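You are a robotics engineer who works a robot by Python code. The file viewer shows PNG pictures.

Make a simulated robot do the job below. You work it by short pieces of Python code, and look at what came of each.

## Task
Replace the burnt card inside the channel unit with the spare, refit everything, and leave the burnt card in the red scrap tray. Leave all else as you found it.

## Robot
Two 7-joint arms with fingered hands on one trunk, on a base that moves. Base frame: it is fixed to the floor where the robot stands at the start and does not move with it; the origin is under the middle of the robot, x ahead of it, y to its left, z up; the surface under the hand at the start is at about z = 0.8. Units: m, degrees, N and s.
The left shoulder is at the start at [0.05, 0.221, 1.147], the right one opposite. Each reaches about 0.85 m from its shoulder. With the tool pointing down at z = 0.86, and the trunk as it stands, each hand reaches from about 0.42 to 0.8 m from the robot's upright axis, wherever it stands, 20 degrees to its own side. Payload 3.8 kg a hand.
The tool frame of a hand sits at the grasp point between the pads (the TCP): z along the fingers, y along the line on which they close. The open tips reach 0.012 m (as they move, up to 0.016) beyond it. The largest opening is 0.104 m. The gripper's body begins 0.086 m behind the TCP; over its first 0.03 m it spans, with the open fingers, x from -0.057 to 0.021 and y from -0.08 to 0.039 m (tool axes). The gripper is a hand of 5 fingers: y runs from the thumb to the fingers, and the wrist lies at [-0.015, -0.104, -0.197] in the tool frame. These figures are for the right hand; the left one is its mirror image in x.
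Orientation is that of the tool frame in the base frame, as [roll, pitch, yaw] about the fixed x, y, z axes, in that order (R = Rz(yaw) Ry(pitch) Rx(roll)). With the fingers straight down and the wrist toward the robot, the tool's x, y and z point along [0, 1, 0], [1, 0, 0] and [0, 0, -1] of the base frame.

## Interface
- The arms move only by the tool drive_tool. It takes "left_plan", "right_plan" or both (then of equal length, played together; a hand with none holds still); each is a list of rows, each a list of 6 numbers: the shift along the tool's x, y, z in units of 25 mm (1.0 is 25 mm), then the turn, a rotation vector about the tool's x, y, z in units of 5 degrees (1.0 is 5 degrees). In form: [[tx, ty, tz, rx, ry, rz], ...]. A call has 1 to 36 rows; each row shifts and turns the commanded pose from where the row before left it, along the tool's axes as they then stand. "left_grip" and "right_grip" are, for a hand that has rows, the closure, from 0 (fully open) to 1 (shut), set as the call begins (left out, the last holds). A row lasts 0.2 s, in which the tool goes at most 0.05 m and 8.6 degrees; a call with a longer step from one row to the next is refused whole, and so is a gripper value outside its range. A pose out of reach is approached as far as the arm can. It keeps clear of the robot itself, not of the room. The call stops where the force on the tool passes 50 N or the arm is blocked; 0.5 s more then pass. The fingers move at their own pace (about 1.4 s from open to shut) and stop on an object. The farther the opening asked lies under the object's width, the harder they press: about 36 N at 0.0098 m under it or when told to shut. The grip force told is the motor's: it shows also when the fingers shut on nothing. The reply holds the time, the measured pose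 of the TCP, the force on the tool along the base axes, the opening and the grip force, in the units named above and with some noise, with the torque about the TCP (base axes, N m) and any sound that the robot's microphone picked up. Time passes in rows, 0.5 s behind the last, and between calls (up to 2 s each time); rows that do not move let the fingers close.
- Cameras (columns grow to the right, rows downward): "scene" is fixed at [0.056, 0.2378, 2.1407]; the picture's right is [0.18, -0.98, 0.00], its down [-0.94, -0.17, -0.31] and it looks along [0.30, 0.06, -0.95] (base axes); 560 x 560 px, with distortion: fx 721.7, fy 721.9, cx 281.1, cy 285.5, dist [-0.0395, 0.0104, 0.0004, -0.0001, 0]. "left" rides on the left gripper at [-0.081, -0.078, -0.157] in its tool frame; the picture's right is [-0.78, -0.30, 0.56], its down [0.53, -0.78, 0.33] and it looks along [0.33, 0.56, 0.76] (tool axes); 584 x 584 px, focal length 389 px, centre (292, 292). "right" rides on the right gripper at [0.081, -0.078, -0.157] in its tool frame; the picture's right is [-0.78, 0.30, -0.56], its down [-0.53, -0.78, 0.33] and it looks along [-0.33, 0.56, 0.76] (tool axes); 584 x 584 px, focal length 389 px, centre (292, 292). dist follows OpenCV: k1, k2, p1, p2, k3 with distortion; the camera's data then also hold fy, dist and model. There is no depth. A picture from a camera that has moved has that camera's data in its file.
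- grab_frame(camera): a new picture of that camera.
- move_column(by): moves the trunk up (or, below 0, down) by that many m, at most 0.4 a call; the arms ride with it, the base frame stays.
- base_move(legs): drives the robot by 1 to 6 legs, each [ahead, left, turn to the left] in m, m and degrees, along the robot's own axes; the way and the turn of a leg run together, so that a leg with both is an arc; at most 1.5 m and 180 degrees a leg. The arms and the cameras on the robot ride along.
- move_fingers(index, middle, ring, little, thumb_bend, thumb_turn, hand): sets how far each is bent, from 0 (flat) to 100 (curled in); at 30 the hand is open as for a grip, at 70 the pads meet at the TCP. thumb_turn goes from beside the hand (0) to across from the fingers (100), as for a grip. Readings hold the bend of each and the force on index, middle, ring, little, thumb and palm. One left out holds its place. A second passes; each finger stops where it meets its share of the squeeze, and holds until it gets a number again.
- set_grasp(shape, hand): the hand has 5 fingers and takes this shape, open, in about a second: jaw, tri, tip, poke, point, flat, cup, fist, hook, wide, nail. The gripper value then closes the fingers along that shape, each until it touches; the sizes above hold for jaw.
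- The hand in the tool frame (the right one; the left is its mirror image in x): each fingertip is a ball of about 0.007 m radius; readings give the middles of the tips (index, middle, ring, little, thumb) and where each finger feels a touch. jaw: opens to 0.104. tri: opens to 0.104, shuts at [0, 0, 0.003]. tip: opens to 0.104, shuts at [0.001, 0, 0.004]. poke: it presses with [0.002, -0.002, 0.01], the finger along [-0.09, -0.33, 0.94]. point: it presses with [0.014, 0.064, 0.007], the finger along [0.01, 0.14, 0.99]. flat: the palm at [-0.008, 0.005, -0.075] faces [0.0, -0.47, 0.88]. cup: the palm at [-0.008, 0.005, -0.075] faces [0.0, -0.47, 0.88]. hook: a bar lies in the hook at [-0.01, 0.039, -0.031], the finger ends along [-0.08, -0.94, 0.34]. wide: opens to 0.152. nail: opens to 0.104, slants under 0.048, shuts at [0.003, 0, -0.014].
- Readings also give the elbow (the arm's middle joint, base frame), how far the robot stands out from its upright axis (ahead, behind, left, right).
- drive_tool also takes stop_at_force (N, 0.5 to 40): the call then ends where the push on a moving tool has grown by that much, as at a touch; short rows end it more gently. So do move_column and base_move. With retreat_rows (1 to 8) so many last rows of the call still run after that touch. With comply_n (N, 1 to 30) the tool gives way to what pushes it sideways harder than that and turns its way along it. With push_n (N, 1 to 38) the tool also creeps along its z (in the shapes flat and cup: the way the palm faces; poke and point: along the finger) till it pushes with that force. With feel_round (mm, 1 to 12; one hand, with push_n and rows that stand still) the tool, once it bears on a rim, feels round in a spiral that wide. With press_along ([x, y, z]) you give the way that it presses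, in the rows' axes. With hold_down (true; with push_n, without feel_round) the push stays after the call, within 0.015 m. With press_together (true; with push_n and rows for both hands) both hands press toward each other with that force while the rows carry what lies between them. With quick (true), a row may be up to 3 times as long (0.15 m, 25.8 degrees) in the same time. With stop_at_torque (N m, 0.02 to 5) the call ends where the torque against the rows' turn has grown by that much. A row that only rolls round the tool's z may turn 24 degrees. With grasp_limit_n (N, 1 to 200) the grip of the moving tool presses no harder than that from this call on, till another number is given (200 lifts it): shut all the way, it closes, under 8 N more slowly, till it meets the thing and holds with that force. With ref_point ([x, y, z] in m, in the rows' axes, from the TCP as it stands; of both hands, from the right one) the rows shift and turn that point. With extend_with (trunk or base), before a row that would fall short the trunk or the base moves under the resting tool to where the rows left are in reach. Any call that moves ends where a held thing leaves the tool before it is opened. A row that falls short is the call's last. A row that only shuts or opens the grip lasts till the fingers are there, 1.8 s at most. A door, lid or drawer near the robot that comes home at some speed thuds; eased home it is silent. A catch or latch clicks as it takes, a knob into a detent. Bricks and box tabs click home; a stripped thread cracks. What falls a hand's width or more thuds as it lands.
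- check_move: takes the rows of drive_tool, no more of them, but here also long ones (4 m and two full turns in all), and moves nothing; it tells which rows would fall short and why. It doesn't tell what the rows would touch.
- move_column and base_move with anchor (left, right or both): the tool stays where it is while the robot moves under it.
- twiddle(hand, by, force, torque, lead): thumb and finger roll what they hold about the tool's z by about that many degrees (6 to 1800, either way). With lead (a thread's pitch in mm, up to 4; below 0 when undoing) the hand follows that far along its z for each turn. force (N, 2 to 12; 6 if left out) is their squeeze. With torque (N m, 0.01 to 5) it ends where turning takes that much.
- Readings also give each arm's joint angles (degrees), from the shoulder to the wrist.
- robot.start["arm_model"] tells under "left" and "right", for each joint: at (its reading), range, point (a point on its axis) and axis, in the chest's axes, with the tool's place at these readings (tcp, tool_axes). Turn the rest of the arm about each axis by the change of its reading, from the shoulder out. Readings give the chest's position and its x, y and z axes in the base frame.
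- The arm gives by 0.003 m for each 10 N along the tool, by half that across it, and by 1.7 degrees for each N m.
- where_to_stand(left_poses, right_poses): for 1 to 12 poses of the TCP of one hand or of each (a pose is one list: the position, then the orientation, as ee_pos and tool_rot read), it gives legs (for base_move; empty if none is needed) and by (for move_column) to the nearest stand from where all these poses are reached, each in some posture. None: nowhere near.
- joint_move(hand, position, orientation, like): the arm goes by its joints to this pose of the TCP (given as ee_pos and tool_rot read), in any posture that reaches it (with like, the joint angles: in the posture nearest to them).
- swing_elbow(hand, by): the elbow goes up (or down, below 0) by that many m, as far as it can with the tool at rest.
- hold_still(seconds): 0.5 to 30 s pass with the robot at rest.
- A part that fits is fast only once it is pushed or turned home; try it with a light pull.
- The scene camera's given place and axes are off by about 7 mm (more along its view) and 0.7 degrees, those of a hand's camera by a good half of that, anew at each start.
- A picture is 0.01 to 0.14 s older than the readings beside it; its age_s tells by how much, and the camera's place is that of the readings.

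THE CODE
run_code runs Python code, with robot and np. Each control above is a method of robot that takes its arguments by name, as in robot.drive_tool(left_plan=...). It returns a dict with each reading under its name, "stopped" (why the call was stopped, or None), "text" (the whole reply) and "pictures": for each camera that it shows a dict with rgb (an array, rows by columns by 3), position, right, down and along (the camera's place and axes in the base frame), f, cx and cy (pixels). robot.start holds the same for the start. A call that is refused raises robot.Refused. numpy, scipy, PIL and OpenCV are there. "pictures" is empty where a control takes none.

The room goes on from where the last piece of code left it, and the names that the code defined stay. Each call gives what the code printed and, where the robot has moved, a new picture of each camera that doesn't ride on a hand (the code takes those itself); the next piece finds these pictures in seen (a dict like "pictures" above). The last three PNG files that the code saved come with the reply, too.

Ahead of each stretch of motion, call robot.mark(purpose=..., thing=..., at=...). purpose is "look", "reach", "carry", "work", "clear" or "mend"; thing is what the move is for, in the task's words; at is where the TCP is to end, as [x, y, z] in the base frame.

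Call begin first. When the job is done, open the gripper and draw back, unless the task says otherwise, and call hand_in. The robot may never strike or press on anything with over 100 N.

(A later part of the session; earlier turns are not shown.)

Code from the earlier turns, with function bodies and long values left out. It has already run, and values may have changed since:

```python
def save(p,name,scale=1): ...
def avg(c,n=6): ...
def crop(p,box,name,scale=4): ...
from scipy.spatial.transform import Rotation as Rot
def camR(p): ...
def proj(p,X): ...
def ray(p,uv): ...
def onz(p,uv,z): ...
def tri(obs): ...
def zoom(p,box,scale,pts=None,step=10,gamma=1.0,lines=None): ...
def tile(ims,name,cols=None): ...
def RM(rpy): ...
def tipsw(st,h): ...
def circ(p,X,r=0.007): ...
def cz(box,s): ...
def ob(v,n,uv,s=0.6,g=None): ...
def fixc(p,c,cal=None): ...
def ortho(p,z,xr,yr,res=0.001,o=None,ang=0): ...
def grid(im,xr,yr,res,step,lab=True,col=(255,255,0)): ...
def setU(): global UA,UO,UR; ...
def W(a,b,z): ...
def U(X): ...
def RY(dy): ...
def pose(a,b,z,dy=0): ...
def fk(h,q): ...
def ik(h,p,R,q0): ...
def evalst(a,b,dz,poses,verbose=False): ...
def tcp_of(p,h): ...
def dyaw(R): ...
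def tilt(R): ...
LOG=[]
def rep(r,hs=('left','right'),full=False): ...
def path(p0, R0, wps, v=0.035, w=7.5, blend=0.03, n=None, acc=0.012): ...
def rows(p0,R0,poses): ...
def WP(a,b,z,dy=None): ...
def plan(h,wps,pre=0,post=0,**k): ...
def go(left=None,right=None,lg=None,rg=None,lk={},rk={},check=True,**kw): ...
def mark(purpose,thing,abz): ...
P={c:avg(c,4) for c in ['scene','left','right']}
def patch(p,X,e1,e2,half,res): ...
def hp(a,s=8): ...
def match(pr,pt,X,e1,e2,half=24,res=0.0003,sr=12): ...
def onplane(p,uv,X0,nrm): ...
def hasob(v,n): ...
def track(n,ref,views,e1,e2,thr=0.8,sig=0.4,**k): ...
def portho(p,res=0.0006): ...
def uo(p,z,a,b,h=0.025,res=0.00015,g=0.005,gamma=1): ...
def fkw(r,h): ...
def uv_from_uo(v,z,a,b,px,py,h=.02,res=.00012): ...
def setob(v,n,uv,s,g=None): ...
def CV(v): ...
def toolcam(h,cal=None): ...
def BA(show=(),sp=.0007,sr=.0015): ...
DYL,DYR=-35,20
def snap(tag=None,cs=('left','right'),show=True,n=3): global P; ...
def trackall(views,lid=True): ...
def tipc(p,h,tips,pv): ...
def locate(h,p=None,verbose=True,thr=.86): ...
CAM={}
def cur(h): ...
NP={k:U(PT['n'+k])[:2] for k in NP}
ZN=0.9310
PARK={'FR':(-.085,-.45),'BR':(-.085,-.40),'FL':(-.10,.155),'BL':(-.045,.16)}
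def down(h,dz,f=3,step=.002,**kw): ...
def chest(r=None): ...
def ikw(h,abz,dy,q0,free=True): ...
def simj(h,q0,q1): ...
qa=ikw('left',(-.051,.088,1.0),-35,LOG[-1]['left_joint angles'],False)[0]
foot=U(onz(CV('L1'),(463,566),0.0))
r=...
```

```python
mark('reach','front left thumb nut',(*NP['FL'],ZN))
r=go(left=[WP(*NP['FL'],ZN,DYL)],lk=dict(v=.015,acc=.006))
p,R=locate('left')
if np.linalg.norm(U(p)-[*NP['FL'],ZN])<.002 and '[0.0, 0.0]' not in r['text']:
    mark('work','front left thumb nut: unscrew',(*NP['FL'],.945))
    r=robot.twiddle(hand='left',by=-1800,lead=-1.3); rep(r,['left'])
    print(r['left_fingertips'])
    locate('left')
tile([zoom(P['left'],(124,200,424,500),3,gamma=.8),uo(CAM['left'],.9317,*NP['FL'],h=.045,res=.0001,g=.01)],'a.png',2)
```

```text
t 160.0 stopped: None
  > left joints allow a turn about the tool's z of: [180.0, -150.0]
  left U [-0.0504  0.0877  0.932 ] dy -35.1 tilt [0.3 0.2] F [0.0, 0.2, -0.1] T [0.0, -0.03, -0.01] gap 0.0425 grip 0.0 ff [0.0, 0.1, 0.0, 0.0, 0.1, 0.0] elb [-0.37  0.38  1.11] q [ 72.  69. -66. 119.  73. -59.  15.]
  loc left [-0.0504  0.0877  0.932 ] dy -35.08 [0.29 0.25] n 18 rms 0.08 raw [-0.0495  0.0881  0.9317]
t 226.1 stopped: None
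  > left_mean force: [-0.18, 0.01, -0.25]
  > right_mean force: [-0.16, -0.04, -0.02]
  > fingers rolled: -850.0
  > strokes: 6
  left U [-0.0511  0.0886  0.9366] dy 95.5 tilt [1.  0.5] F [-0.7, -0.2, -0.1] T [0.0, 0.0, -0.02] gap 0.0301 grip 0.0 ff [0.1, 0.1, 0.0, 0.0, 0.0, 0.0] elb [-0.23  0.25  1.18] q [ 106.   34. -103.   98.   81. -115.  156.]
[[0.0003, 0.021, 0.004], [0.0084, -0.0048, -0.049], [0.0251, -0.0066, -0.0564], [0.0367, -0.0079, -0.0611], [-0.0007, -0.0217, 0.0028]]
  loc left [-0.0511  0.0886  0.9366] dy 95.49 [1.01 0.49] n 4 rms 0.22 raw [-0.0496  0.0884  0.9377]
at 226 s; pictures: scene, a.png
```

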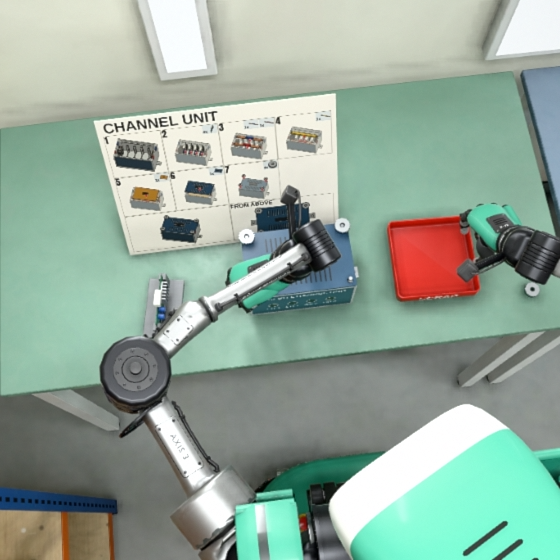

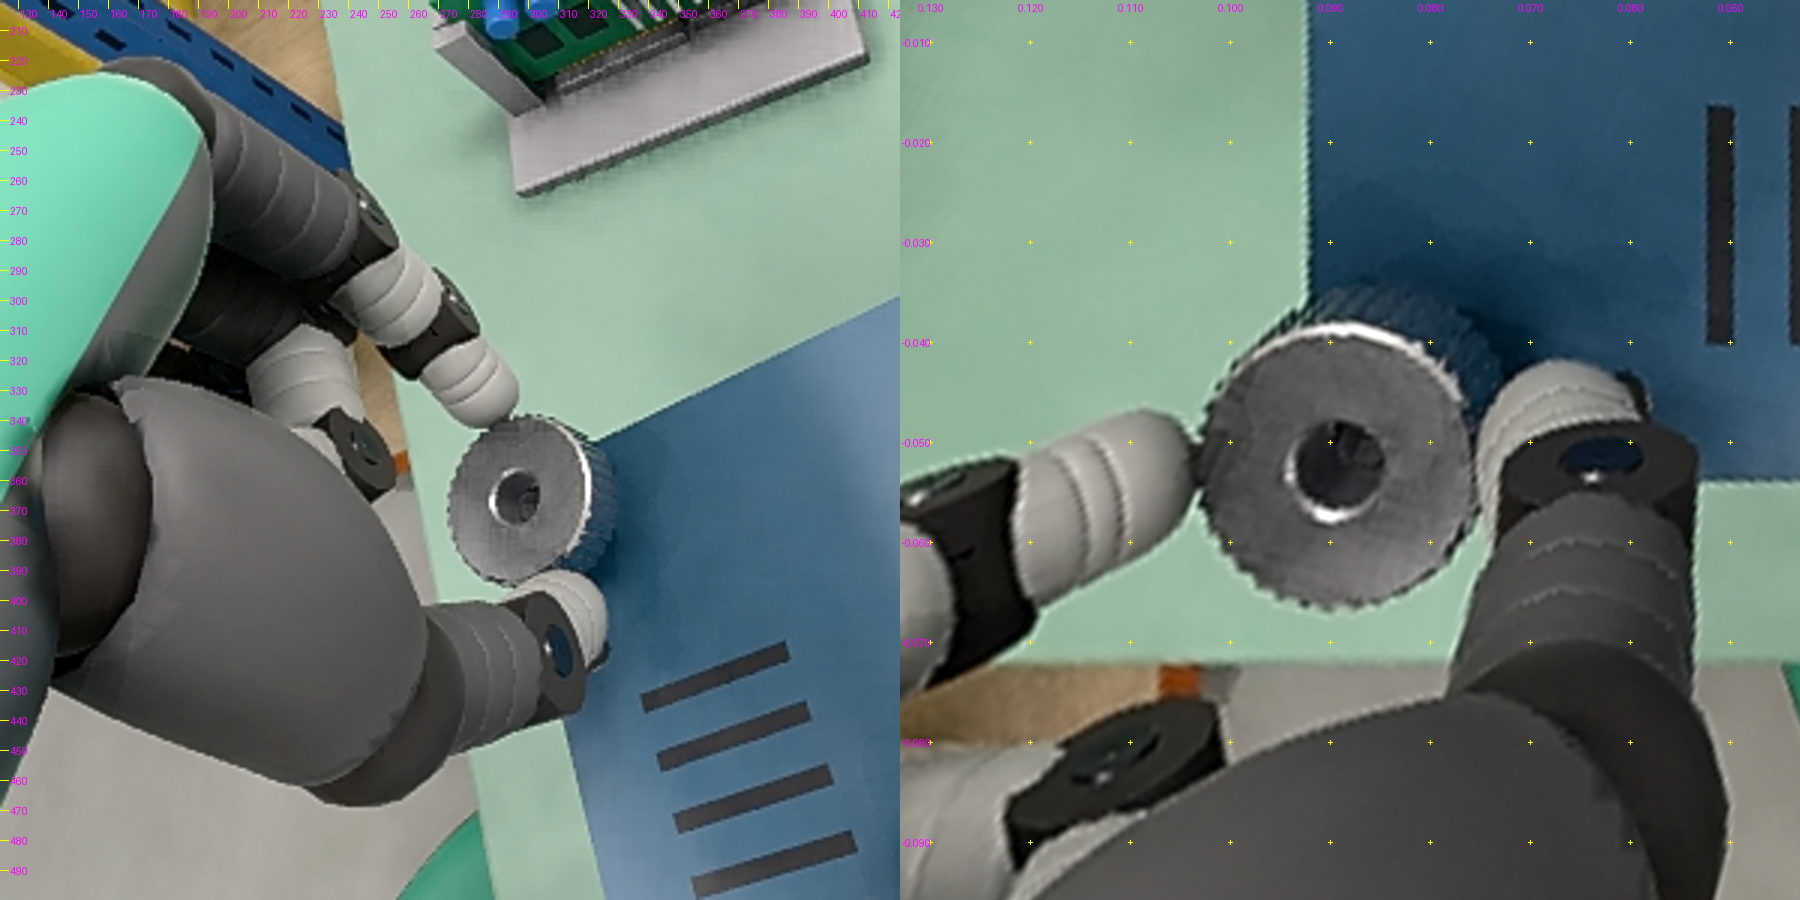

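```python
SPV=[CAM['left'],CV('L1'),CV('L2')]
zoom(CAM['left'],(200,80,460,290),6,gamma=.8).save('b.png')
r=robot.twiddle(hand='left',by=-1800,lead=-1.3); rep(r,['left'])
print(r['left_fingertips'])
locate('left')
tile([zoom(P['left'],(124,200,424,500),3,gamma=.8),uo(CAM['left'],.9317,*NP['FL'],h=.045,res=.0001,g=.01)],'a.png',2)
```

```text
t 275.5 stopped: the grip shut on nothing
  > left_mean force: [-0.15, 0.06, 1.08]
  > right_mean force: [0.0, 0.09, 0.1]
  > fingers rolled: -416.0
  > strokes: 4
  left U [-0.0521  0.0873  0.947 ] dy -75.4 tilt [0.3 0.5] F [-1.0, 0.8, 0.7] T [0.02, 0.03, 0.0] gap 0.0 grip 8.9 ff [0.1, 0.0, 0.0, 0.0, 0.0, 0.1] elb [-0.34  0.37  1.15] q [ 97.  65. -91. 103. 114. -61. -44.]
[[-0.002, 0.0019, 0.003], [0.0093, -0.0023, -0.0588], [0.0247, -0.0047, -0.0659], [0.0367, -0.0063, -0.0708], [-0.0001, -0.0074, 0.0018]]
  loc left [-0.0521  0.0873  0.947 ] dy -75.36 [0.26 0.53] n 13 rms 0.13 raw [-0.0513  0.0865  0.9475]
at 276 s; pictures: scene, b.png, a.png
```

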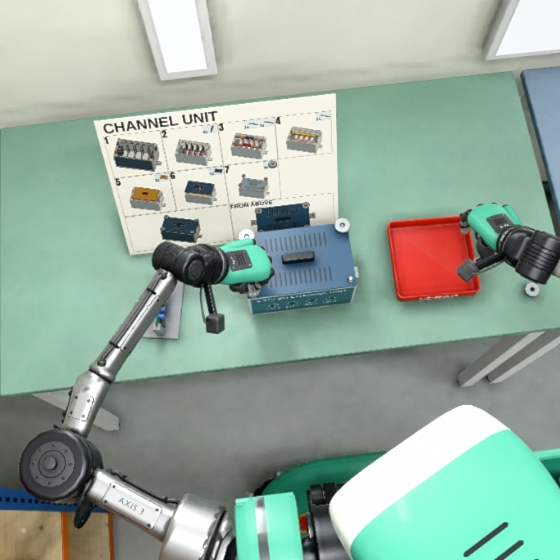

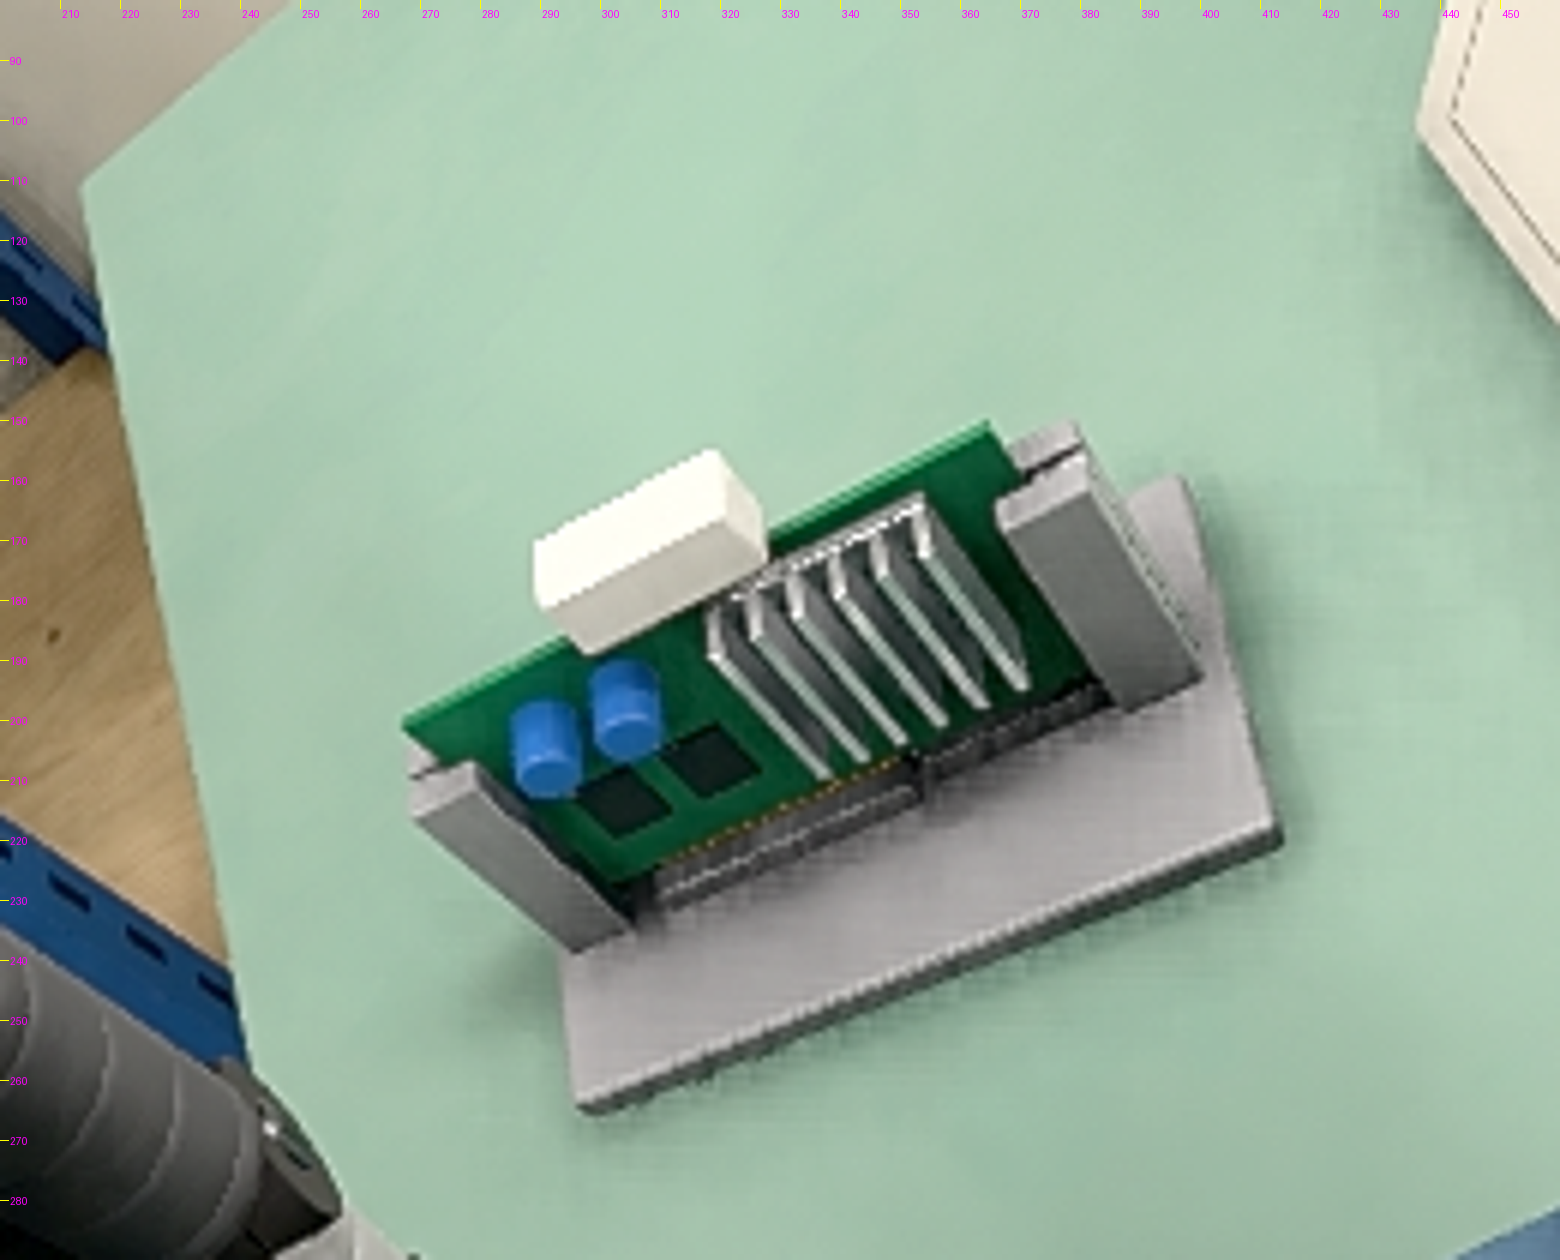

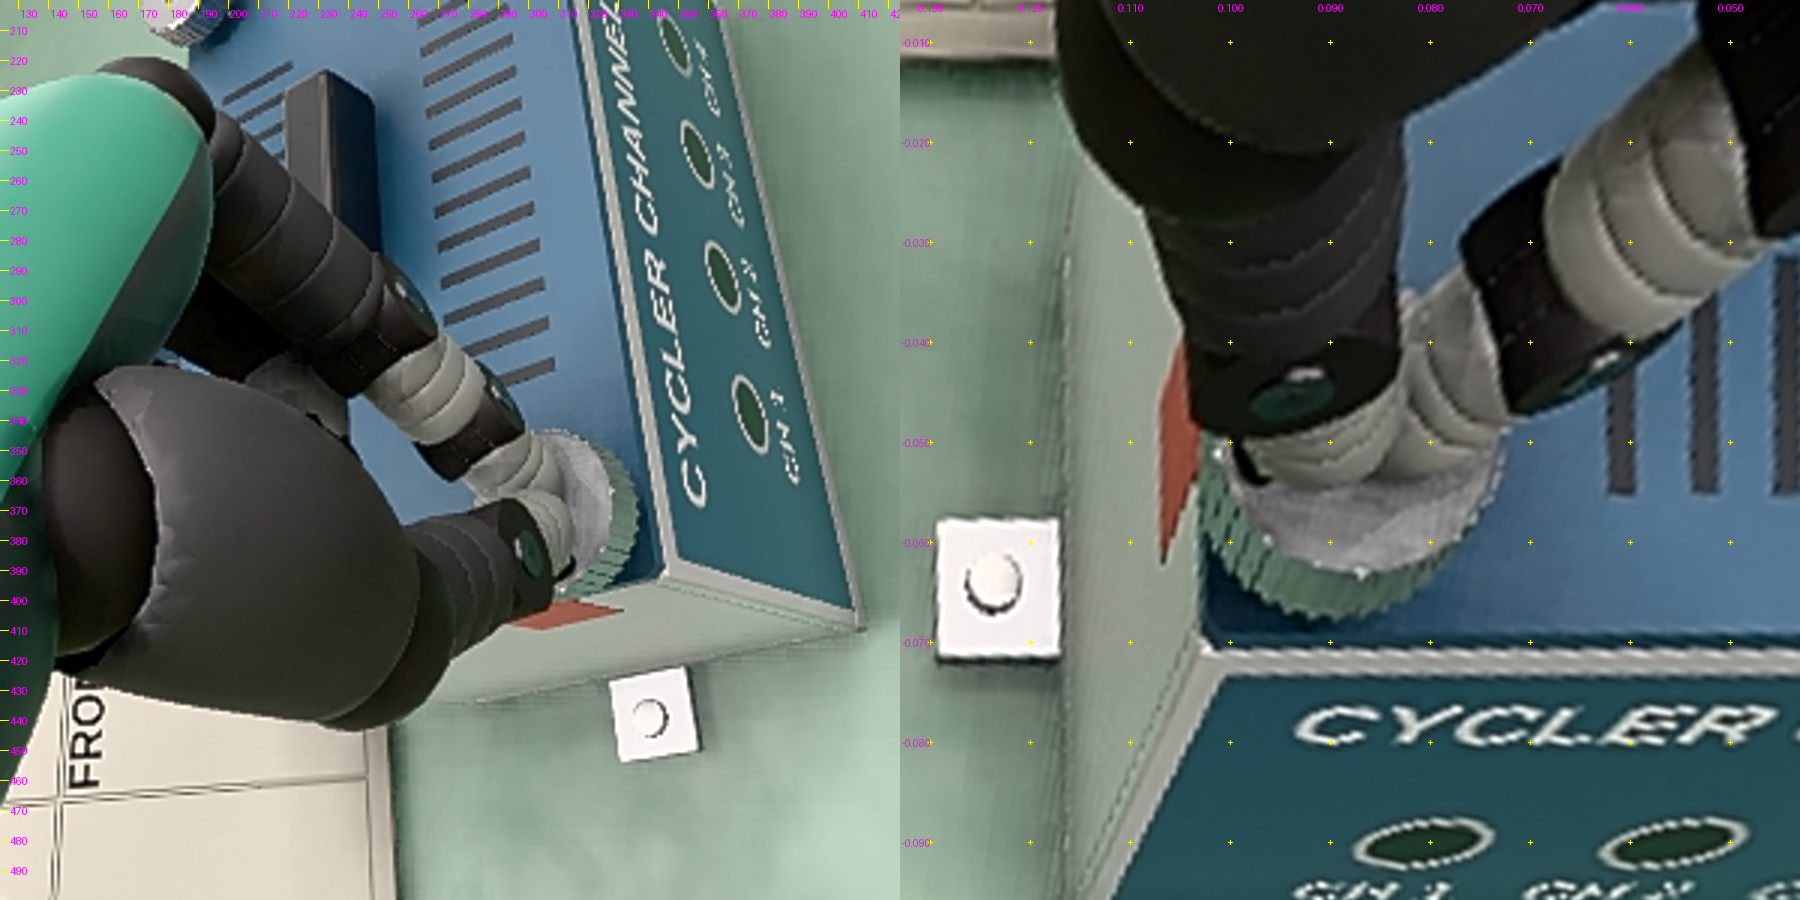

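```python
mark('mend','front left thumb nut: grip again',(*NP['FL'],.934))
r=go(left=[WP(*NP['FL'],.934,-75)],lk=dict(pre=4,v=.006,acc=.004),lg=.6)
p,R=locate('left')
uo(CAM['left'],.936,*NP['FL'],h=.03,res=.0001,g=.01).save('b.png')
if np.linalg.norm(U(p)-[*NP['FL'],.934])<.002:
    mark('work','front left thumb nut: unscrew',(*NP['FL'],.945))
    r=robot.twiddle(hand='left',by=-720,lead=-0.8); rep(r,['left'])
    print(r['left_fingertips'])
    locate('left')
tile([zoom(P['left'],(124,200,424,500),3,gamma=.8),uo(CAM['left'],.9317,*NP['FL'],h=.045,res=.0001,g=.01)],'a.png',2)
```

```text
t 278.5 stopped: None
  > left joints allow a turn about the tool's z of: [140.0, -190.0]
  left U [-0.0506  0.0882  0.9335] dy -74.9 tilt [ 0.  -0.4] F [0.4, 0.5, -0.1] T [-0.04, -0.02, 0.0] gap 0.0409 grip 0.0 ff [0.1, 0.1, 0.0, 0.1, 0.0, 0.0] elb [-0.34  0.37  1.15] q [ 95.  65. -91. 102. 114. -59. -45.]
  loc left [-0.0506  0.0882  0.9335] dy -74.89 [ 0.03 -0.44] n 11 rms 0.17 raw [-0.0497  0.0876  0.9352]
t 302.3 stopped: it has come off its thread and is still held
  > left_touch: [[-0.0002, 0.0132, 0.0036], -, -, -, [0.001, -0.0132, 0.003]]
  > fingers rolled: -350.0
  > strokes: 3
  left U [-0.0512  0.0879  0.9396] dy 94.8 tilt [-0.   0.1] F [0.5, 0.4, -0.1] T [-0.01, 0.02, -0.02] gap 0.0227 grip 8.7 ff [8.4, 0.0, 0.1, 0.1, 8.0, 0.0] elb [-0.23  0.25  1.2 ] q [ 111.   32. -108.   97.   85. -112.  155.]
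[[-0.0001, 0.0157, 0.0037], [0.0083, -0.001, -0.058], [0.025, -0.004, -0.0643], [0.0373, -0.0053, -0.0702], [0.0011, -0.0178, 0.0032]]
  loc left [-0.0512  0.0879  0.9396] dy 94.82 [-0.02  0.14] n 4 rms 0.23 raw [-0.0502  0.0885  0.9387]
at 302 s; pictures: scene, b.png, a.png
```

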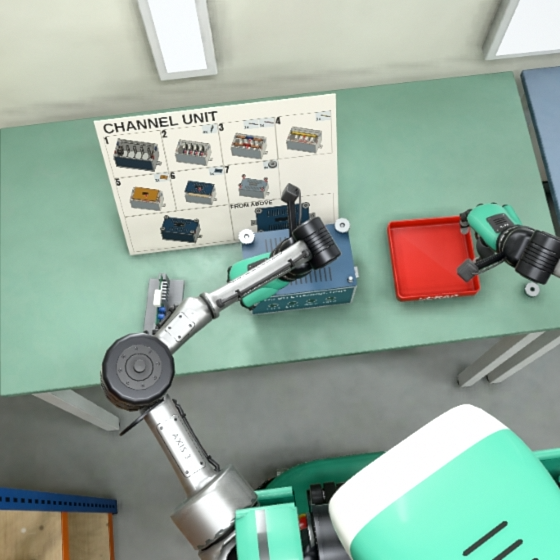

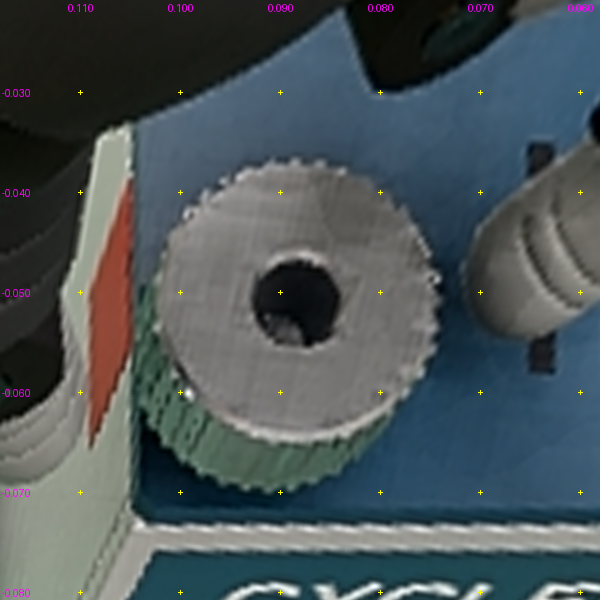

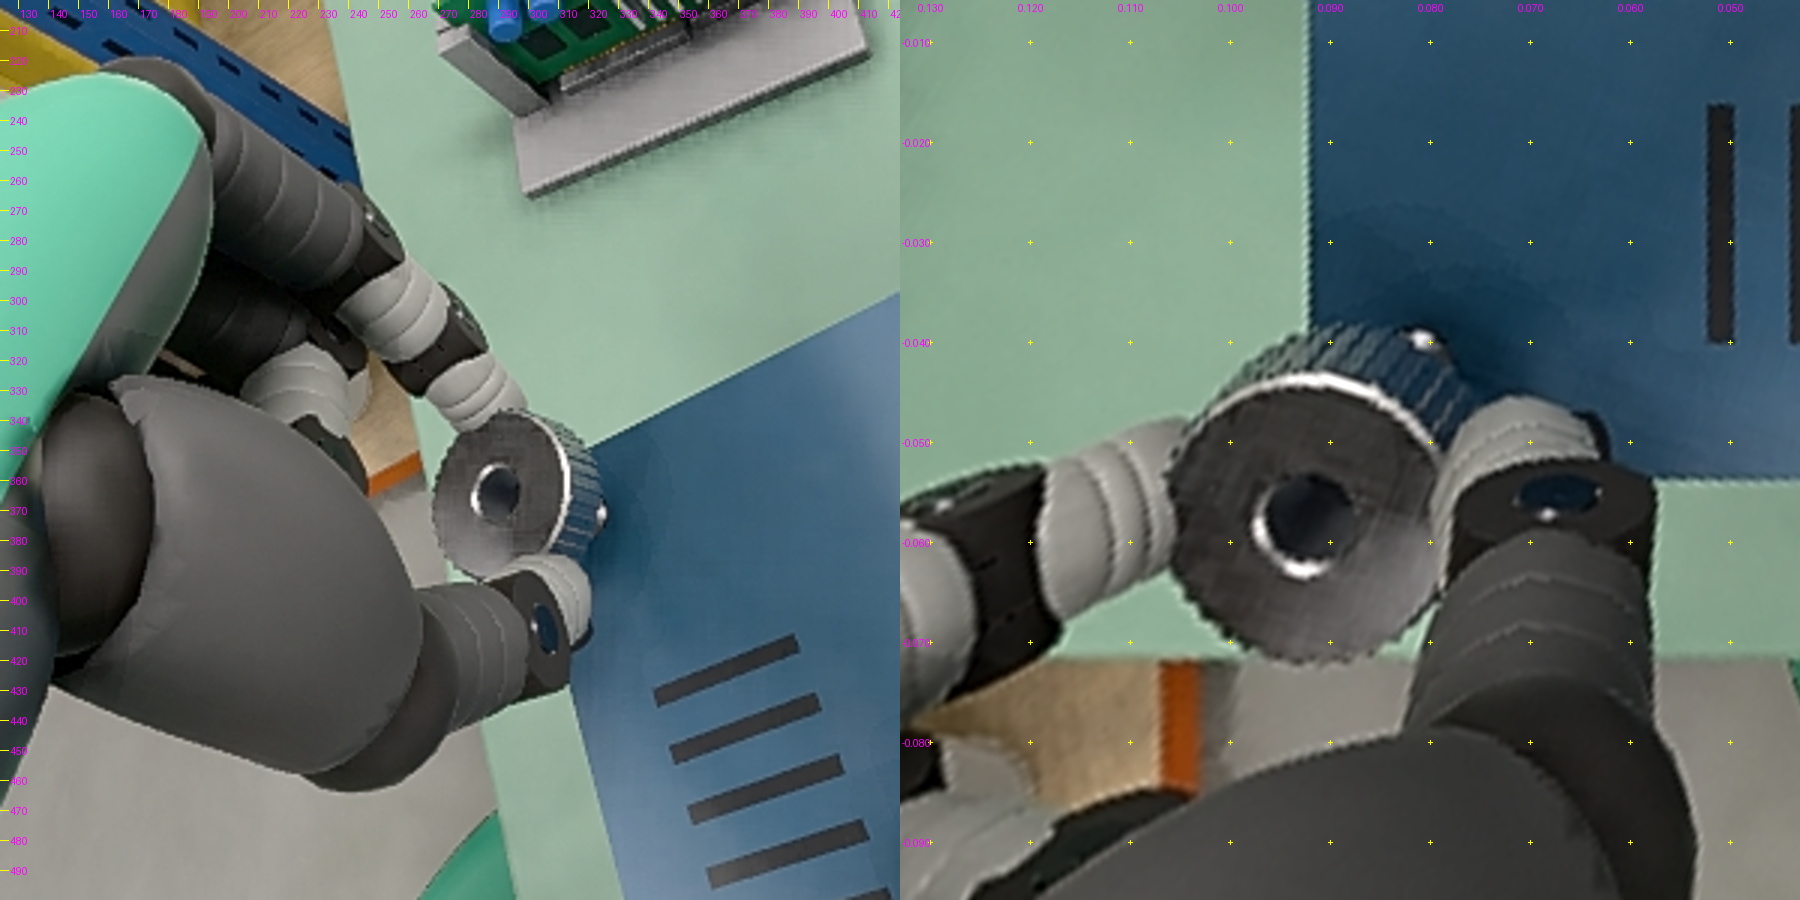

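```python
PARK['FL']=(-.105,.165);PARK['BL']=(-.035,.162)
mark('carry','front left thumb nut',(*PARK['FL'],.814))
pl=plan('left',[WP(-.0512,.088,.972,92),WP(-.085,.16,.975,0),WP(*PARK['FL'],.92,-18),WP(*PARK['FL'],.822,-20)],blend=[.02,.05,.03],v=.035,w=8.2)
pr=plan('right',[WP(.04,-.11,.99,20),WP(*NP['BR'],.955,20)],blend=.03)
pr=[[0.]*6]*(len(pl)-len(pr))+pr
print(len(pl),robot.check_move(left_plan=pl,right_plan=pr)['text'][:300])
r=robot.drive_tool(left_plan=pl,right_plan=pr,right_grip=.6,grasp_limit_n=12); rep(r)
r=down('left',.014,2.5)
print(U(r['left_ee_pos']),r['left_fingertips'])
for h in ['left','right']: locate(h)
save(P['left'],'l.png',1.5);save(P['right'],'r.png',1.5)
```

```text
20 every row is in reach
left fingertips at the last pose, as now bent (base frame): [[0.368, 0.428, 0.819], [0.349, 0.437, 0.882], [0.348, 0.454, 0.888], [0.348, 0.466, 0.893], [0.333, 0.431, 0.82]]
right fingertips at the last pose, as now bent (base frame): [[0.599, 0.251, 0.95], [0.577, 0.222, 1.00
t 306.7 stopped: None
  > left_touch: [[-0.0006, 0.0131, 0.0037], -, -, -, [-0.0012, -0.0132, 0.0031]]
  > left joints allow a turn about the tool's z of: [200.0, -130.0]
  > right joints allow a turn about the tool's z of: [100.0, -20.0]
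  left U [-0.1047  0.1647  0.8219] dy -20.0 tilt [0.  0.1] F [0.4, 0.4, -0.5] T [0.0, 0.03, 0.01] gap 0.0216 grip 11.8 ff [10.6, 0.0, 0.0, 0.0, 10.6, 0.0] elb [-0.43  0.41  1.15] q [ 108.   84. -126.  126.   51.  -37.   40.]
  right U [ 0.0503 -0.0876  0.9557] dy 20.1 tilt [-0.3 -0. ] F [0.1, 0.6, 0.2] T [0.02, 0.0, -0.02] gap 0.0423 grip 0.1 ff [0.0, 0.0, 0.0, 0.0, 0.0, 0.1] elb [-0.21 -0.41  1.2 ] q [ 110.   23. -106.   88. -107.   54. -126.]
t 308.6 stopped: stopped in row 7 (left hand): the force on the tool changed by as much as was asked; the commanded pose now lies on the row's line, as far along as the tool got
  > left_touch: [[-0.0014, 0.0132, 0.0036], -, -, -, [-0.0013, -0.013, 0.0031]]
  > left joints allow a turn about the tool's z of: [10.0, -130.0]
  > stopped in row 7 (left hand): the force on the tool changed by as much as was asked; the commanded pose now lies on the row's line, as far along as the tool got
  left U [-0.1047  0.1643  0.8138] dy -19.9 tilt [-0.1  0.2] F [0.2, 0.4, -0.2] T [-0.03, -0.07, -0.01] gap 0.0217 grip 12.1 ff [11.1, 0.0, 0.1, 0.0, 10.8, 0.0] elb [-0.43  0.41  1.15] q [ 107.   83. -126.  125.   48.  -36.   42.]
[-0.103   0.1657  0.8143] [[-0.0009, 0.0171, 0.0035], [0.0083, -0.001, -0.058], [0.025, -0.004, -0.0643], [0.0373, -0.0053, -0.0702], [-0.0011, -0.0194, 0.0033]]
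  loc left [-0.1047  0.1643  0.8138] dy -19.89 [-0.06  0.15] n 1 rms 0.05 raw [-0.104   0.1648  0.8145]
  loc right [ 0.0504 -0.0875  0.9553] dy 20.12 [-0.17  0.03] n 11 rms 0.09 raw [ 0.0492 -0.0868  0.955 ]
at 309 s; pictures: scene, l.png, r.png
```

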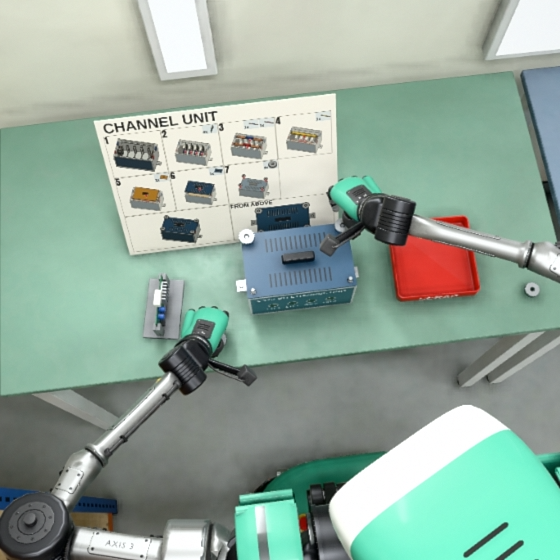

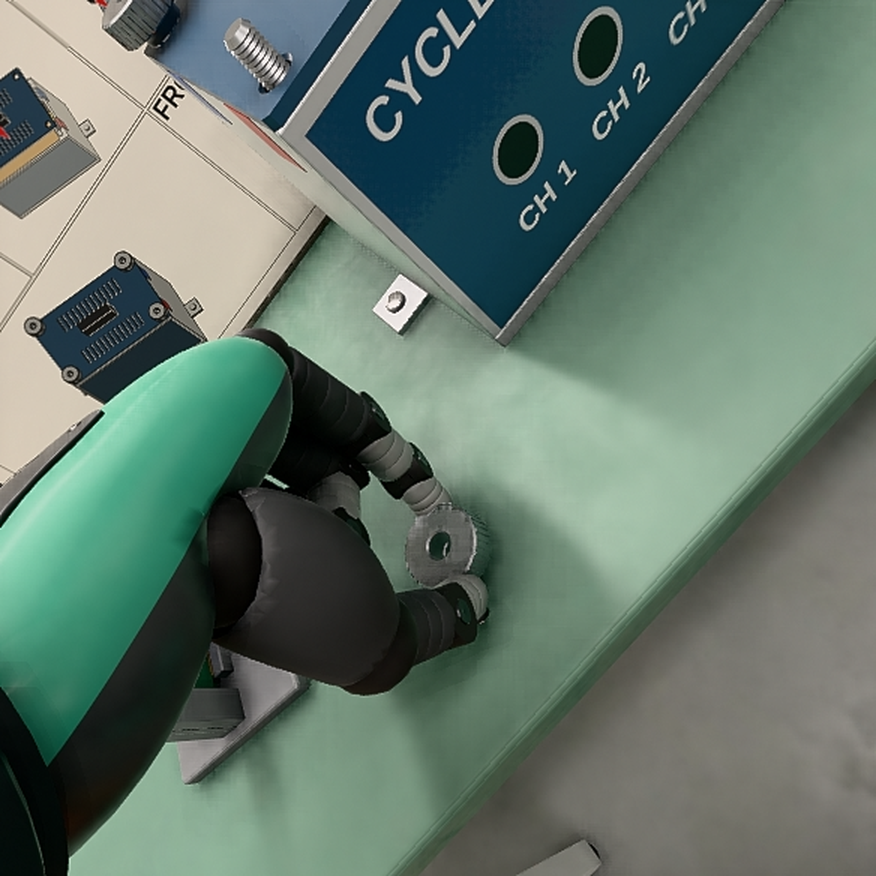

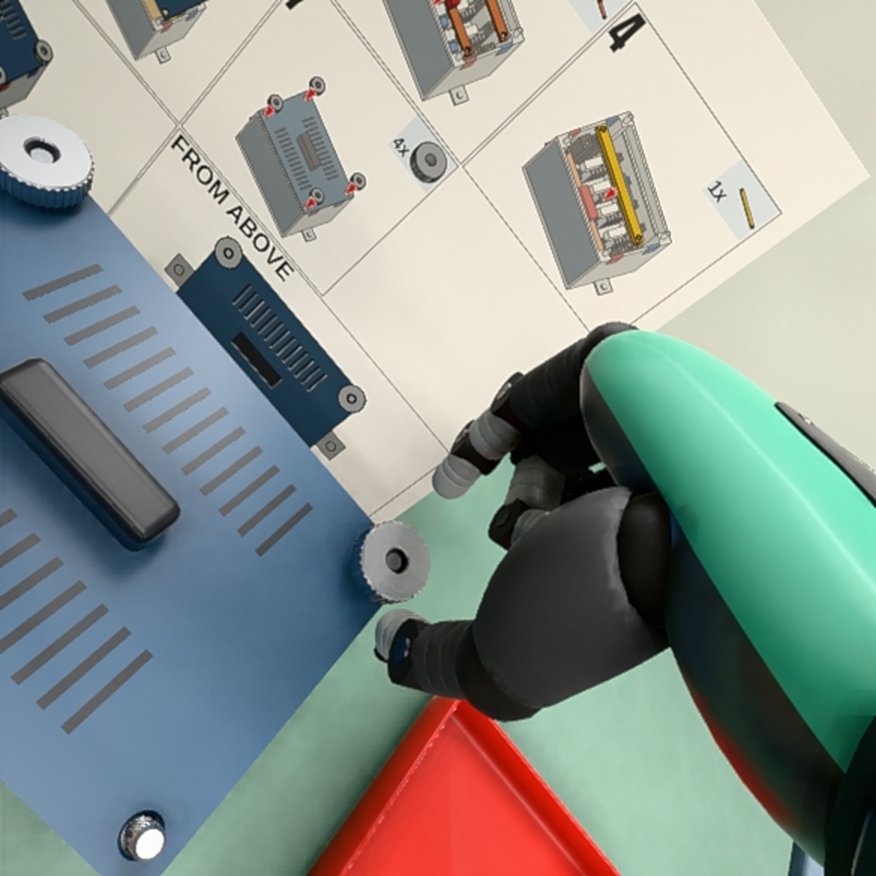

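```python
mark('reach','rear right thumb nut',(*NP['BR'],.930))
r=go(left=[WP(-.105,.165,.93,-20),WP(-.01,.19,.99,-40)],right=[WP(*NP['BR'],.930,20)],lk=dict(pre=2,blend=.05),rk=dict(v=.01,acc=.005),lg=.57)
def nutz(h,k,z=.9317,name='a.png'):
    locate(h); uo(CAM[h],z,*NP[k],h=.03,res=.0001,g=.005).save(name)
p,R=locate('right')
assert np.linalg.norm(U(p)-[*NP['BR'],.930])<.002
mark('work','rear right thumb nut: unscrew',(*NP['BR'],.942))
r=robot.twiddle(hand='right',by=-1800,lead=-0.8); rep(r,['right']); print(r['right_fingertips'])
nutz('right','BR'); locate('left'); save(P['left'],'l.png',1.5)
```

```text
t 311.4 stopped: None
  > left joints allow a turn about the tool's z of: [140.0, -190.0]
  > right joints allow a turn about the tool's z of: [100.0, -20.0]
  left U [-0.0093  0.1921  0.9898] dy -39.9 tilt [ 0.3 -0.1] F [-0.5, -0.5, -0.5] T [0.02, -0.01, 0.02] gap 0.0443 grip 0.1 ff [0.1, 0.1, 0.0, 0.0, 0.1, 0.0] elb [-0.39  0.39  1.18] q [ 116.   74. -106.  101.  105.  -55.  -16.]
  right U [ 0.0507 -0.0885  0.9296] dy 20.1 tilt [-0.2 -0. ] F [0.6, 0.5, 0.1] T [0.02, 0.0, 0.02] gap 0.0423 grip 0.1 ff [0.1, 0.0, 0.1, 0.0, 0.1, 0.0] elb [-0.22 -0.41  1.19] q [ 108.   23. -107.   88. -110.   52. -124.]
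  loc right [ 0.0507 -0.0885  0.9296] dy 20.12 [-0.16 -0.  ] n 10 rms 0.11 raw [ 0.049  -0.0894  0.9293]
t 376.5 stopped: None
  > left_mean force: [-0.01, 0.13, 0.08]
  > right_mean force: [-0.14, 0.35, 0.22]
  > fingers rolled: -360.0
  > strokes: 6
  right U [ 0.0509 -0.0866  0.9321] dy 20.7 tilt [0.5 0.4] F [0.0, -0.8, -0.3] T [-0.04, 0.03, -0.02] gap 0.0291 grip 0.0 ff [0.1, 0.1, 0.0, 0.1, 0.1, 0.0] elb [-0.22 -0.42  1.18] q [ 105.   24. -104.   88. -113.   54. -125.]
[[-0.0002, 0.0216, 0.0039], [-0.0087, -0.0038, -0.0471], [-0.0258, -0.0071, -0.0565], [-0.0355, -0.0091, -0.0623], [0.0003, -0.0231, 0.003]]
  loc right [ 0.051  -0.0866  0.932 ] dy 20.68 [0.5 0.4] n 10 rms 0.11 raw [ 0.05   -0.087   0.9314]
  loc left [-0.0092  0.1919  0.9898] dy -39.83 [ 0.3  -0.09] n 23 rms 0.16 raw [-0.0083  0.1915  0.9892]
at 377 s; pictures: scene, a.png, l.png
```

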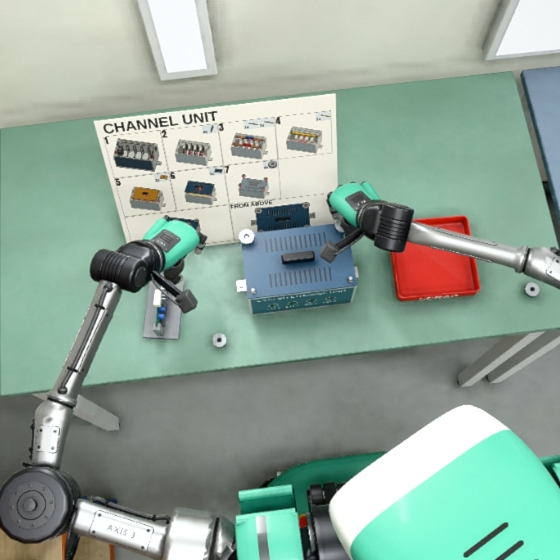

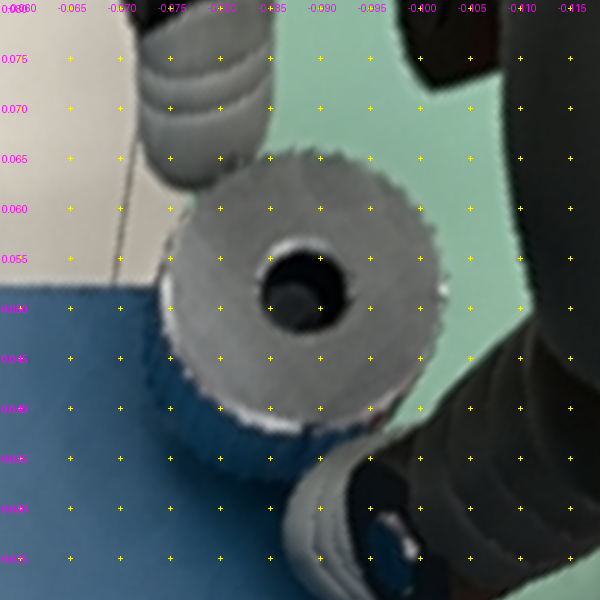

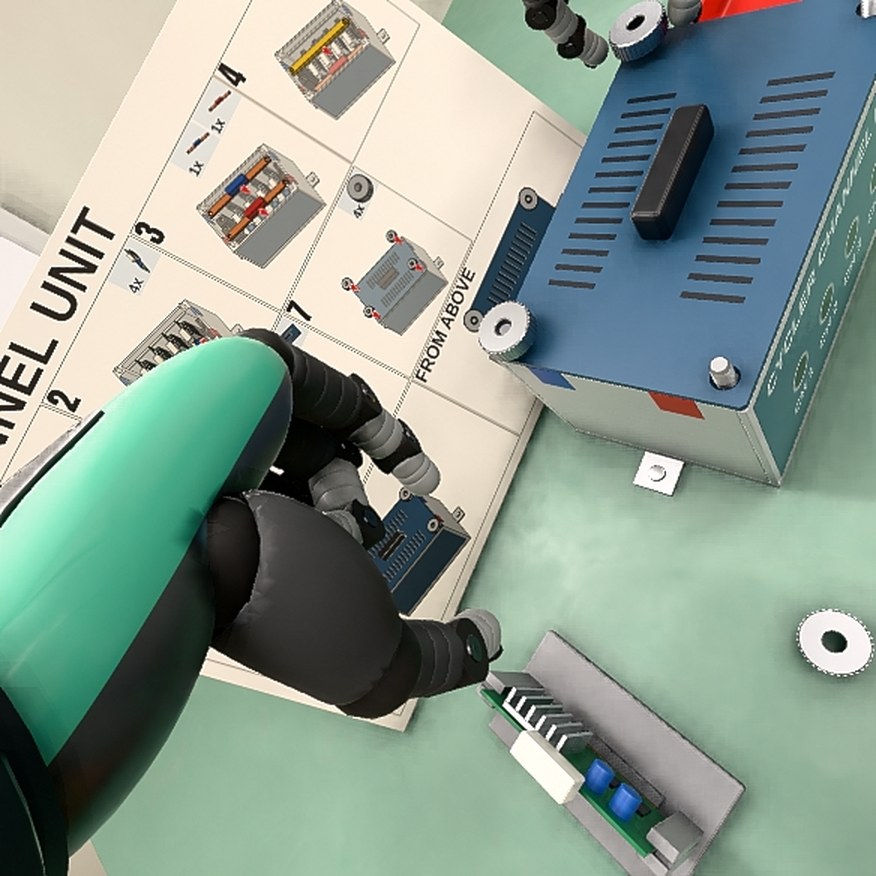

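```python
SPV.append(CAM['left'])
for s in (1,-1):
    print(s,robot.check_move(right_plan=[[0,0,0,0,0,s*1.]]*30)['text'][:420])
q=np.array(LOG[-1]['right_joint angles'])
for s in (1,-1):
    qq=q.copy()
    for dy in range(20,20+s*130,s*15):
        qq,e=ikw('right',(*NP['BR'],.932),dy,qq,False); print(dy,qq.round(0),round(e,4))
```

```text
1 right hand would fall short: row 23, 24, 25, 26, 27, 28, 29, 30 (row 23: joint 2 at its end (1 is at the shoulder); short by 0.001 m and 4.0 degrees; no clear posture reaches the last pose from here; it does with the base 0.1 m ahead and 0.0 to the left and the trunk moved by -0.15; it does with the tool turned by [28.0, -11.0, 0.0] degrees about the base axes; with extend_with the robot looks for a place from which 
-1 right hand would fall short: row 7, 8, 9, 10, 11, 12, 13, 14, 15, 16, 17, 18, 19, 20, 21, 22, 23, 24, 25, 26, 27, 28, 29, 30 (row 7: joint 7 at its end (1 is at the shoulder); short by 0.0 m and 5.0 degrees; no clear posture reaches the last pose from here; it does with the base 0.1 m ahead and 0.0 to the left and the trunk moved by -0.15; with extend_with the robot looks for a place from which the rows are in reach)
20 [ 106.   23. -104.   88. -112.   55. -125.] 0.0
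35 [ 104.   26. -102.   86. -103.   48. -147.] 0.0
50 [ 101.   26.  -98.   81.  -90.   47. -174.] 0.0
65 [  97.   25.  -93.   74.  -78.   51. -200.] 0.0
80 [  94.   21.  -88.   65.  -69.   60. -223.] 0.0
95 [  93.   14.  -85.   52.  -64.   71. -243.] 0.0
110 [  93.    4.  -83.   34.  -61.   84. -263.] 0.0
125 [  95.   -9.  -85.   11.  -60.   97. -284.] 0.0115
140 [  96.  -10.  -87.   11.  -61.  103. -296.] 0.028
20 [ 106.   23. -104.   88. -112.   55. -125.] 0.0
5 [ 106.   20. -105.   88. -117.   64. -107.] 0.0
-10 [ 107.   15. -105.   85. -118.   73.  -93.] 0.0
-25 [ 106.   10. -105.   79. -117.   82.  -81.] 0.0
-40 [ 105.    4. -104.   71. -114.   91.  -72.] 0.0
-55 [ 103.   -2. -104.   61. -111.   98.  -63.] 0.0
-70 [ 101.  -10. -103.   47. -109.  104.  -57.] 0.0
-85 [  98.  -22. -103.   22. -107.  108.  -55.] 0.0
-100 [  98.  -26. -103.   12. -104.  113.  -47.] 0.0209
at 377 s; pictures: scene
```

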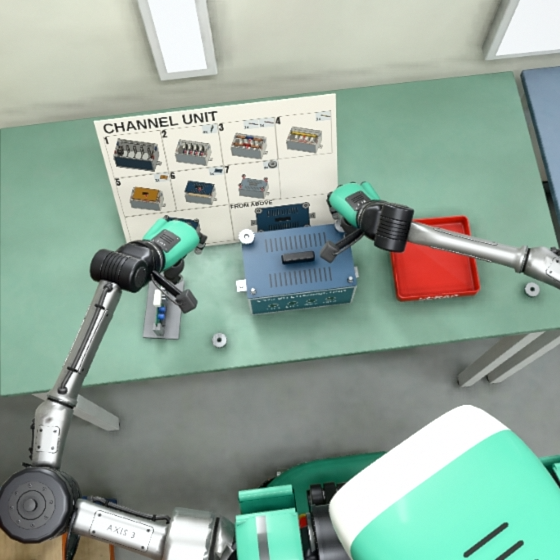

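```python
def rollrows(ang,w=16.):
    n=int(np.ceil(abs(ang)/w))+1; k=np.ones(n); k[0]=k[-1]=.5; k*=ang/k.sum()
    return [[0,0,0,0,0,float(a)/5] for a in k]
def corr(h,abz,level=True):
    p,R=cur(h); Rt=RY(dyaw(R)) if level else R
    return rows(p,R,[(W(*abz),Rt)])[0]
def brief(r,h): 
    LOG.append({k:v for k,v in r.items() if k!='pictures'})
    print('   t',r['clock'],r['stopped'],'F',r[h+'_contact_force'],'T',r[h+'_ft_torque'],'gap',r[h+'_finger_gap'],'ff',r[h+'_finger forces'][0],r[h+'_finger forces'][4],'yaw %.0f'%(r[h+'_tool_rot'][2]-90-UA),U(r[h+'_ee_pos']).round(4),[l for l in r['text'].split('\n') if 'sound' in l or 'short' in l or 'click' in l])
def stroke(h,k,z,start,end,fix=True,lim=12,**kw):
    # open, swing to 'start' (yaw from the unit's axis), shut, turn to 'end'
    p,R=cur(h); d0=dyaw(R)
    first=corr(h,(*NP[k],z)) if fix else [0,0,-(z-stroke.z)/.025,0,0,0]
    stroke.z=z
    r=robot.drive_tool(**{h+'_plan':[[0.]*6,first]+rollrows(-(start-d0)),h+'_grip':.64}); brief(r,h)
    r=robot.drive_tool(**{h+'_plan':[[0.]*6]+rollrows(-(end-start),14),h+'_grip':1.},grasp_limit_n=lim,**kw); brief(r,h)
    return r
turned=360
for i in range(2):
    r=stroke('right','BR',.9300+turned/360*.00125,-70,44,fix=(i==0)); turned+=114
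nutz('right','BR',.9317+turned/360*.00125); print(turned)
```

```text
t 379.0 None F [0.7, -0.4, 1.2] T [0.01, 0.01, 0.02] gap 0.0349 ff 0.0 0.1 yaw -70 [ 0.0508 -0.0883  0.9299] []
   t 382.5 None F [0.2, 0.3, -0.4] T [0.02, 0.01, -0.03] gap 0.0199 ff 11.9 10.6 yaw 44 [ 0.0523 -0.0877  0.9315] []
   t 386.4 None F [-0.2, -1.3, 0.0] T [-0.01, 0.04, 0.01] gap 0.0362 ff 0.0 0.1 yaw -70 [ 0.0519 -0.0898  0.9315] []
   t 389.4 None F [-0.4, 1.8, -0.6] T [0.05, -0.03, -0.01] gap 0.0231 ff 11.7 9.7 yaw 44 [ 0.0509 -0.0885  0.9315] []
  loc right [ 0.0509 -0.0881  0.9319] dy 43.94 [0.21 0.09] n 14 rms 0.17 raw [ 0.0512 -0.0878  0.9319]
588
at 389 s; pictures: scene, a.png
```

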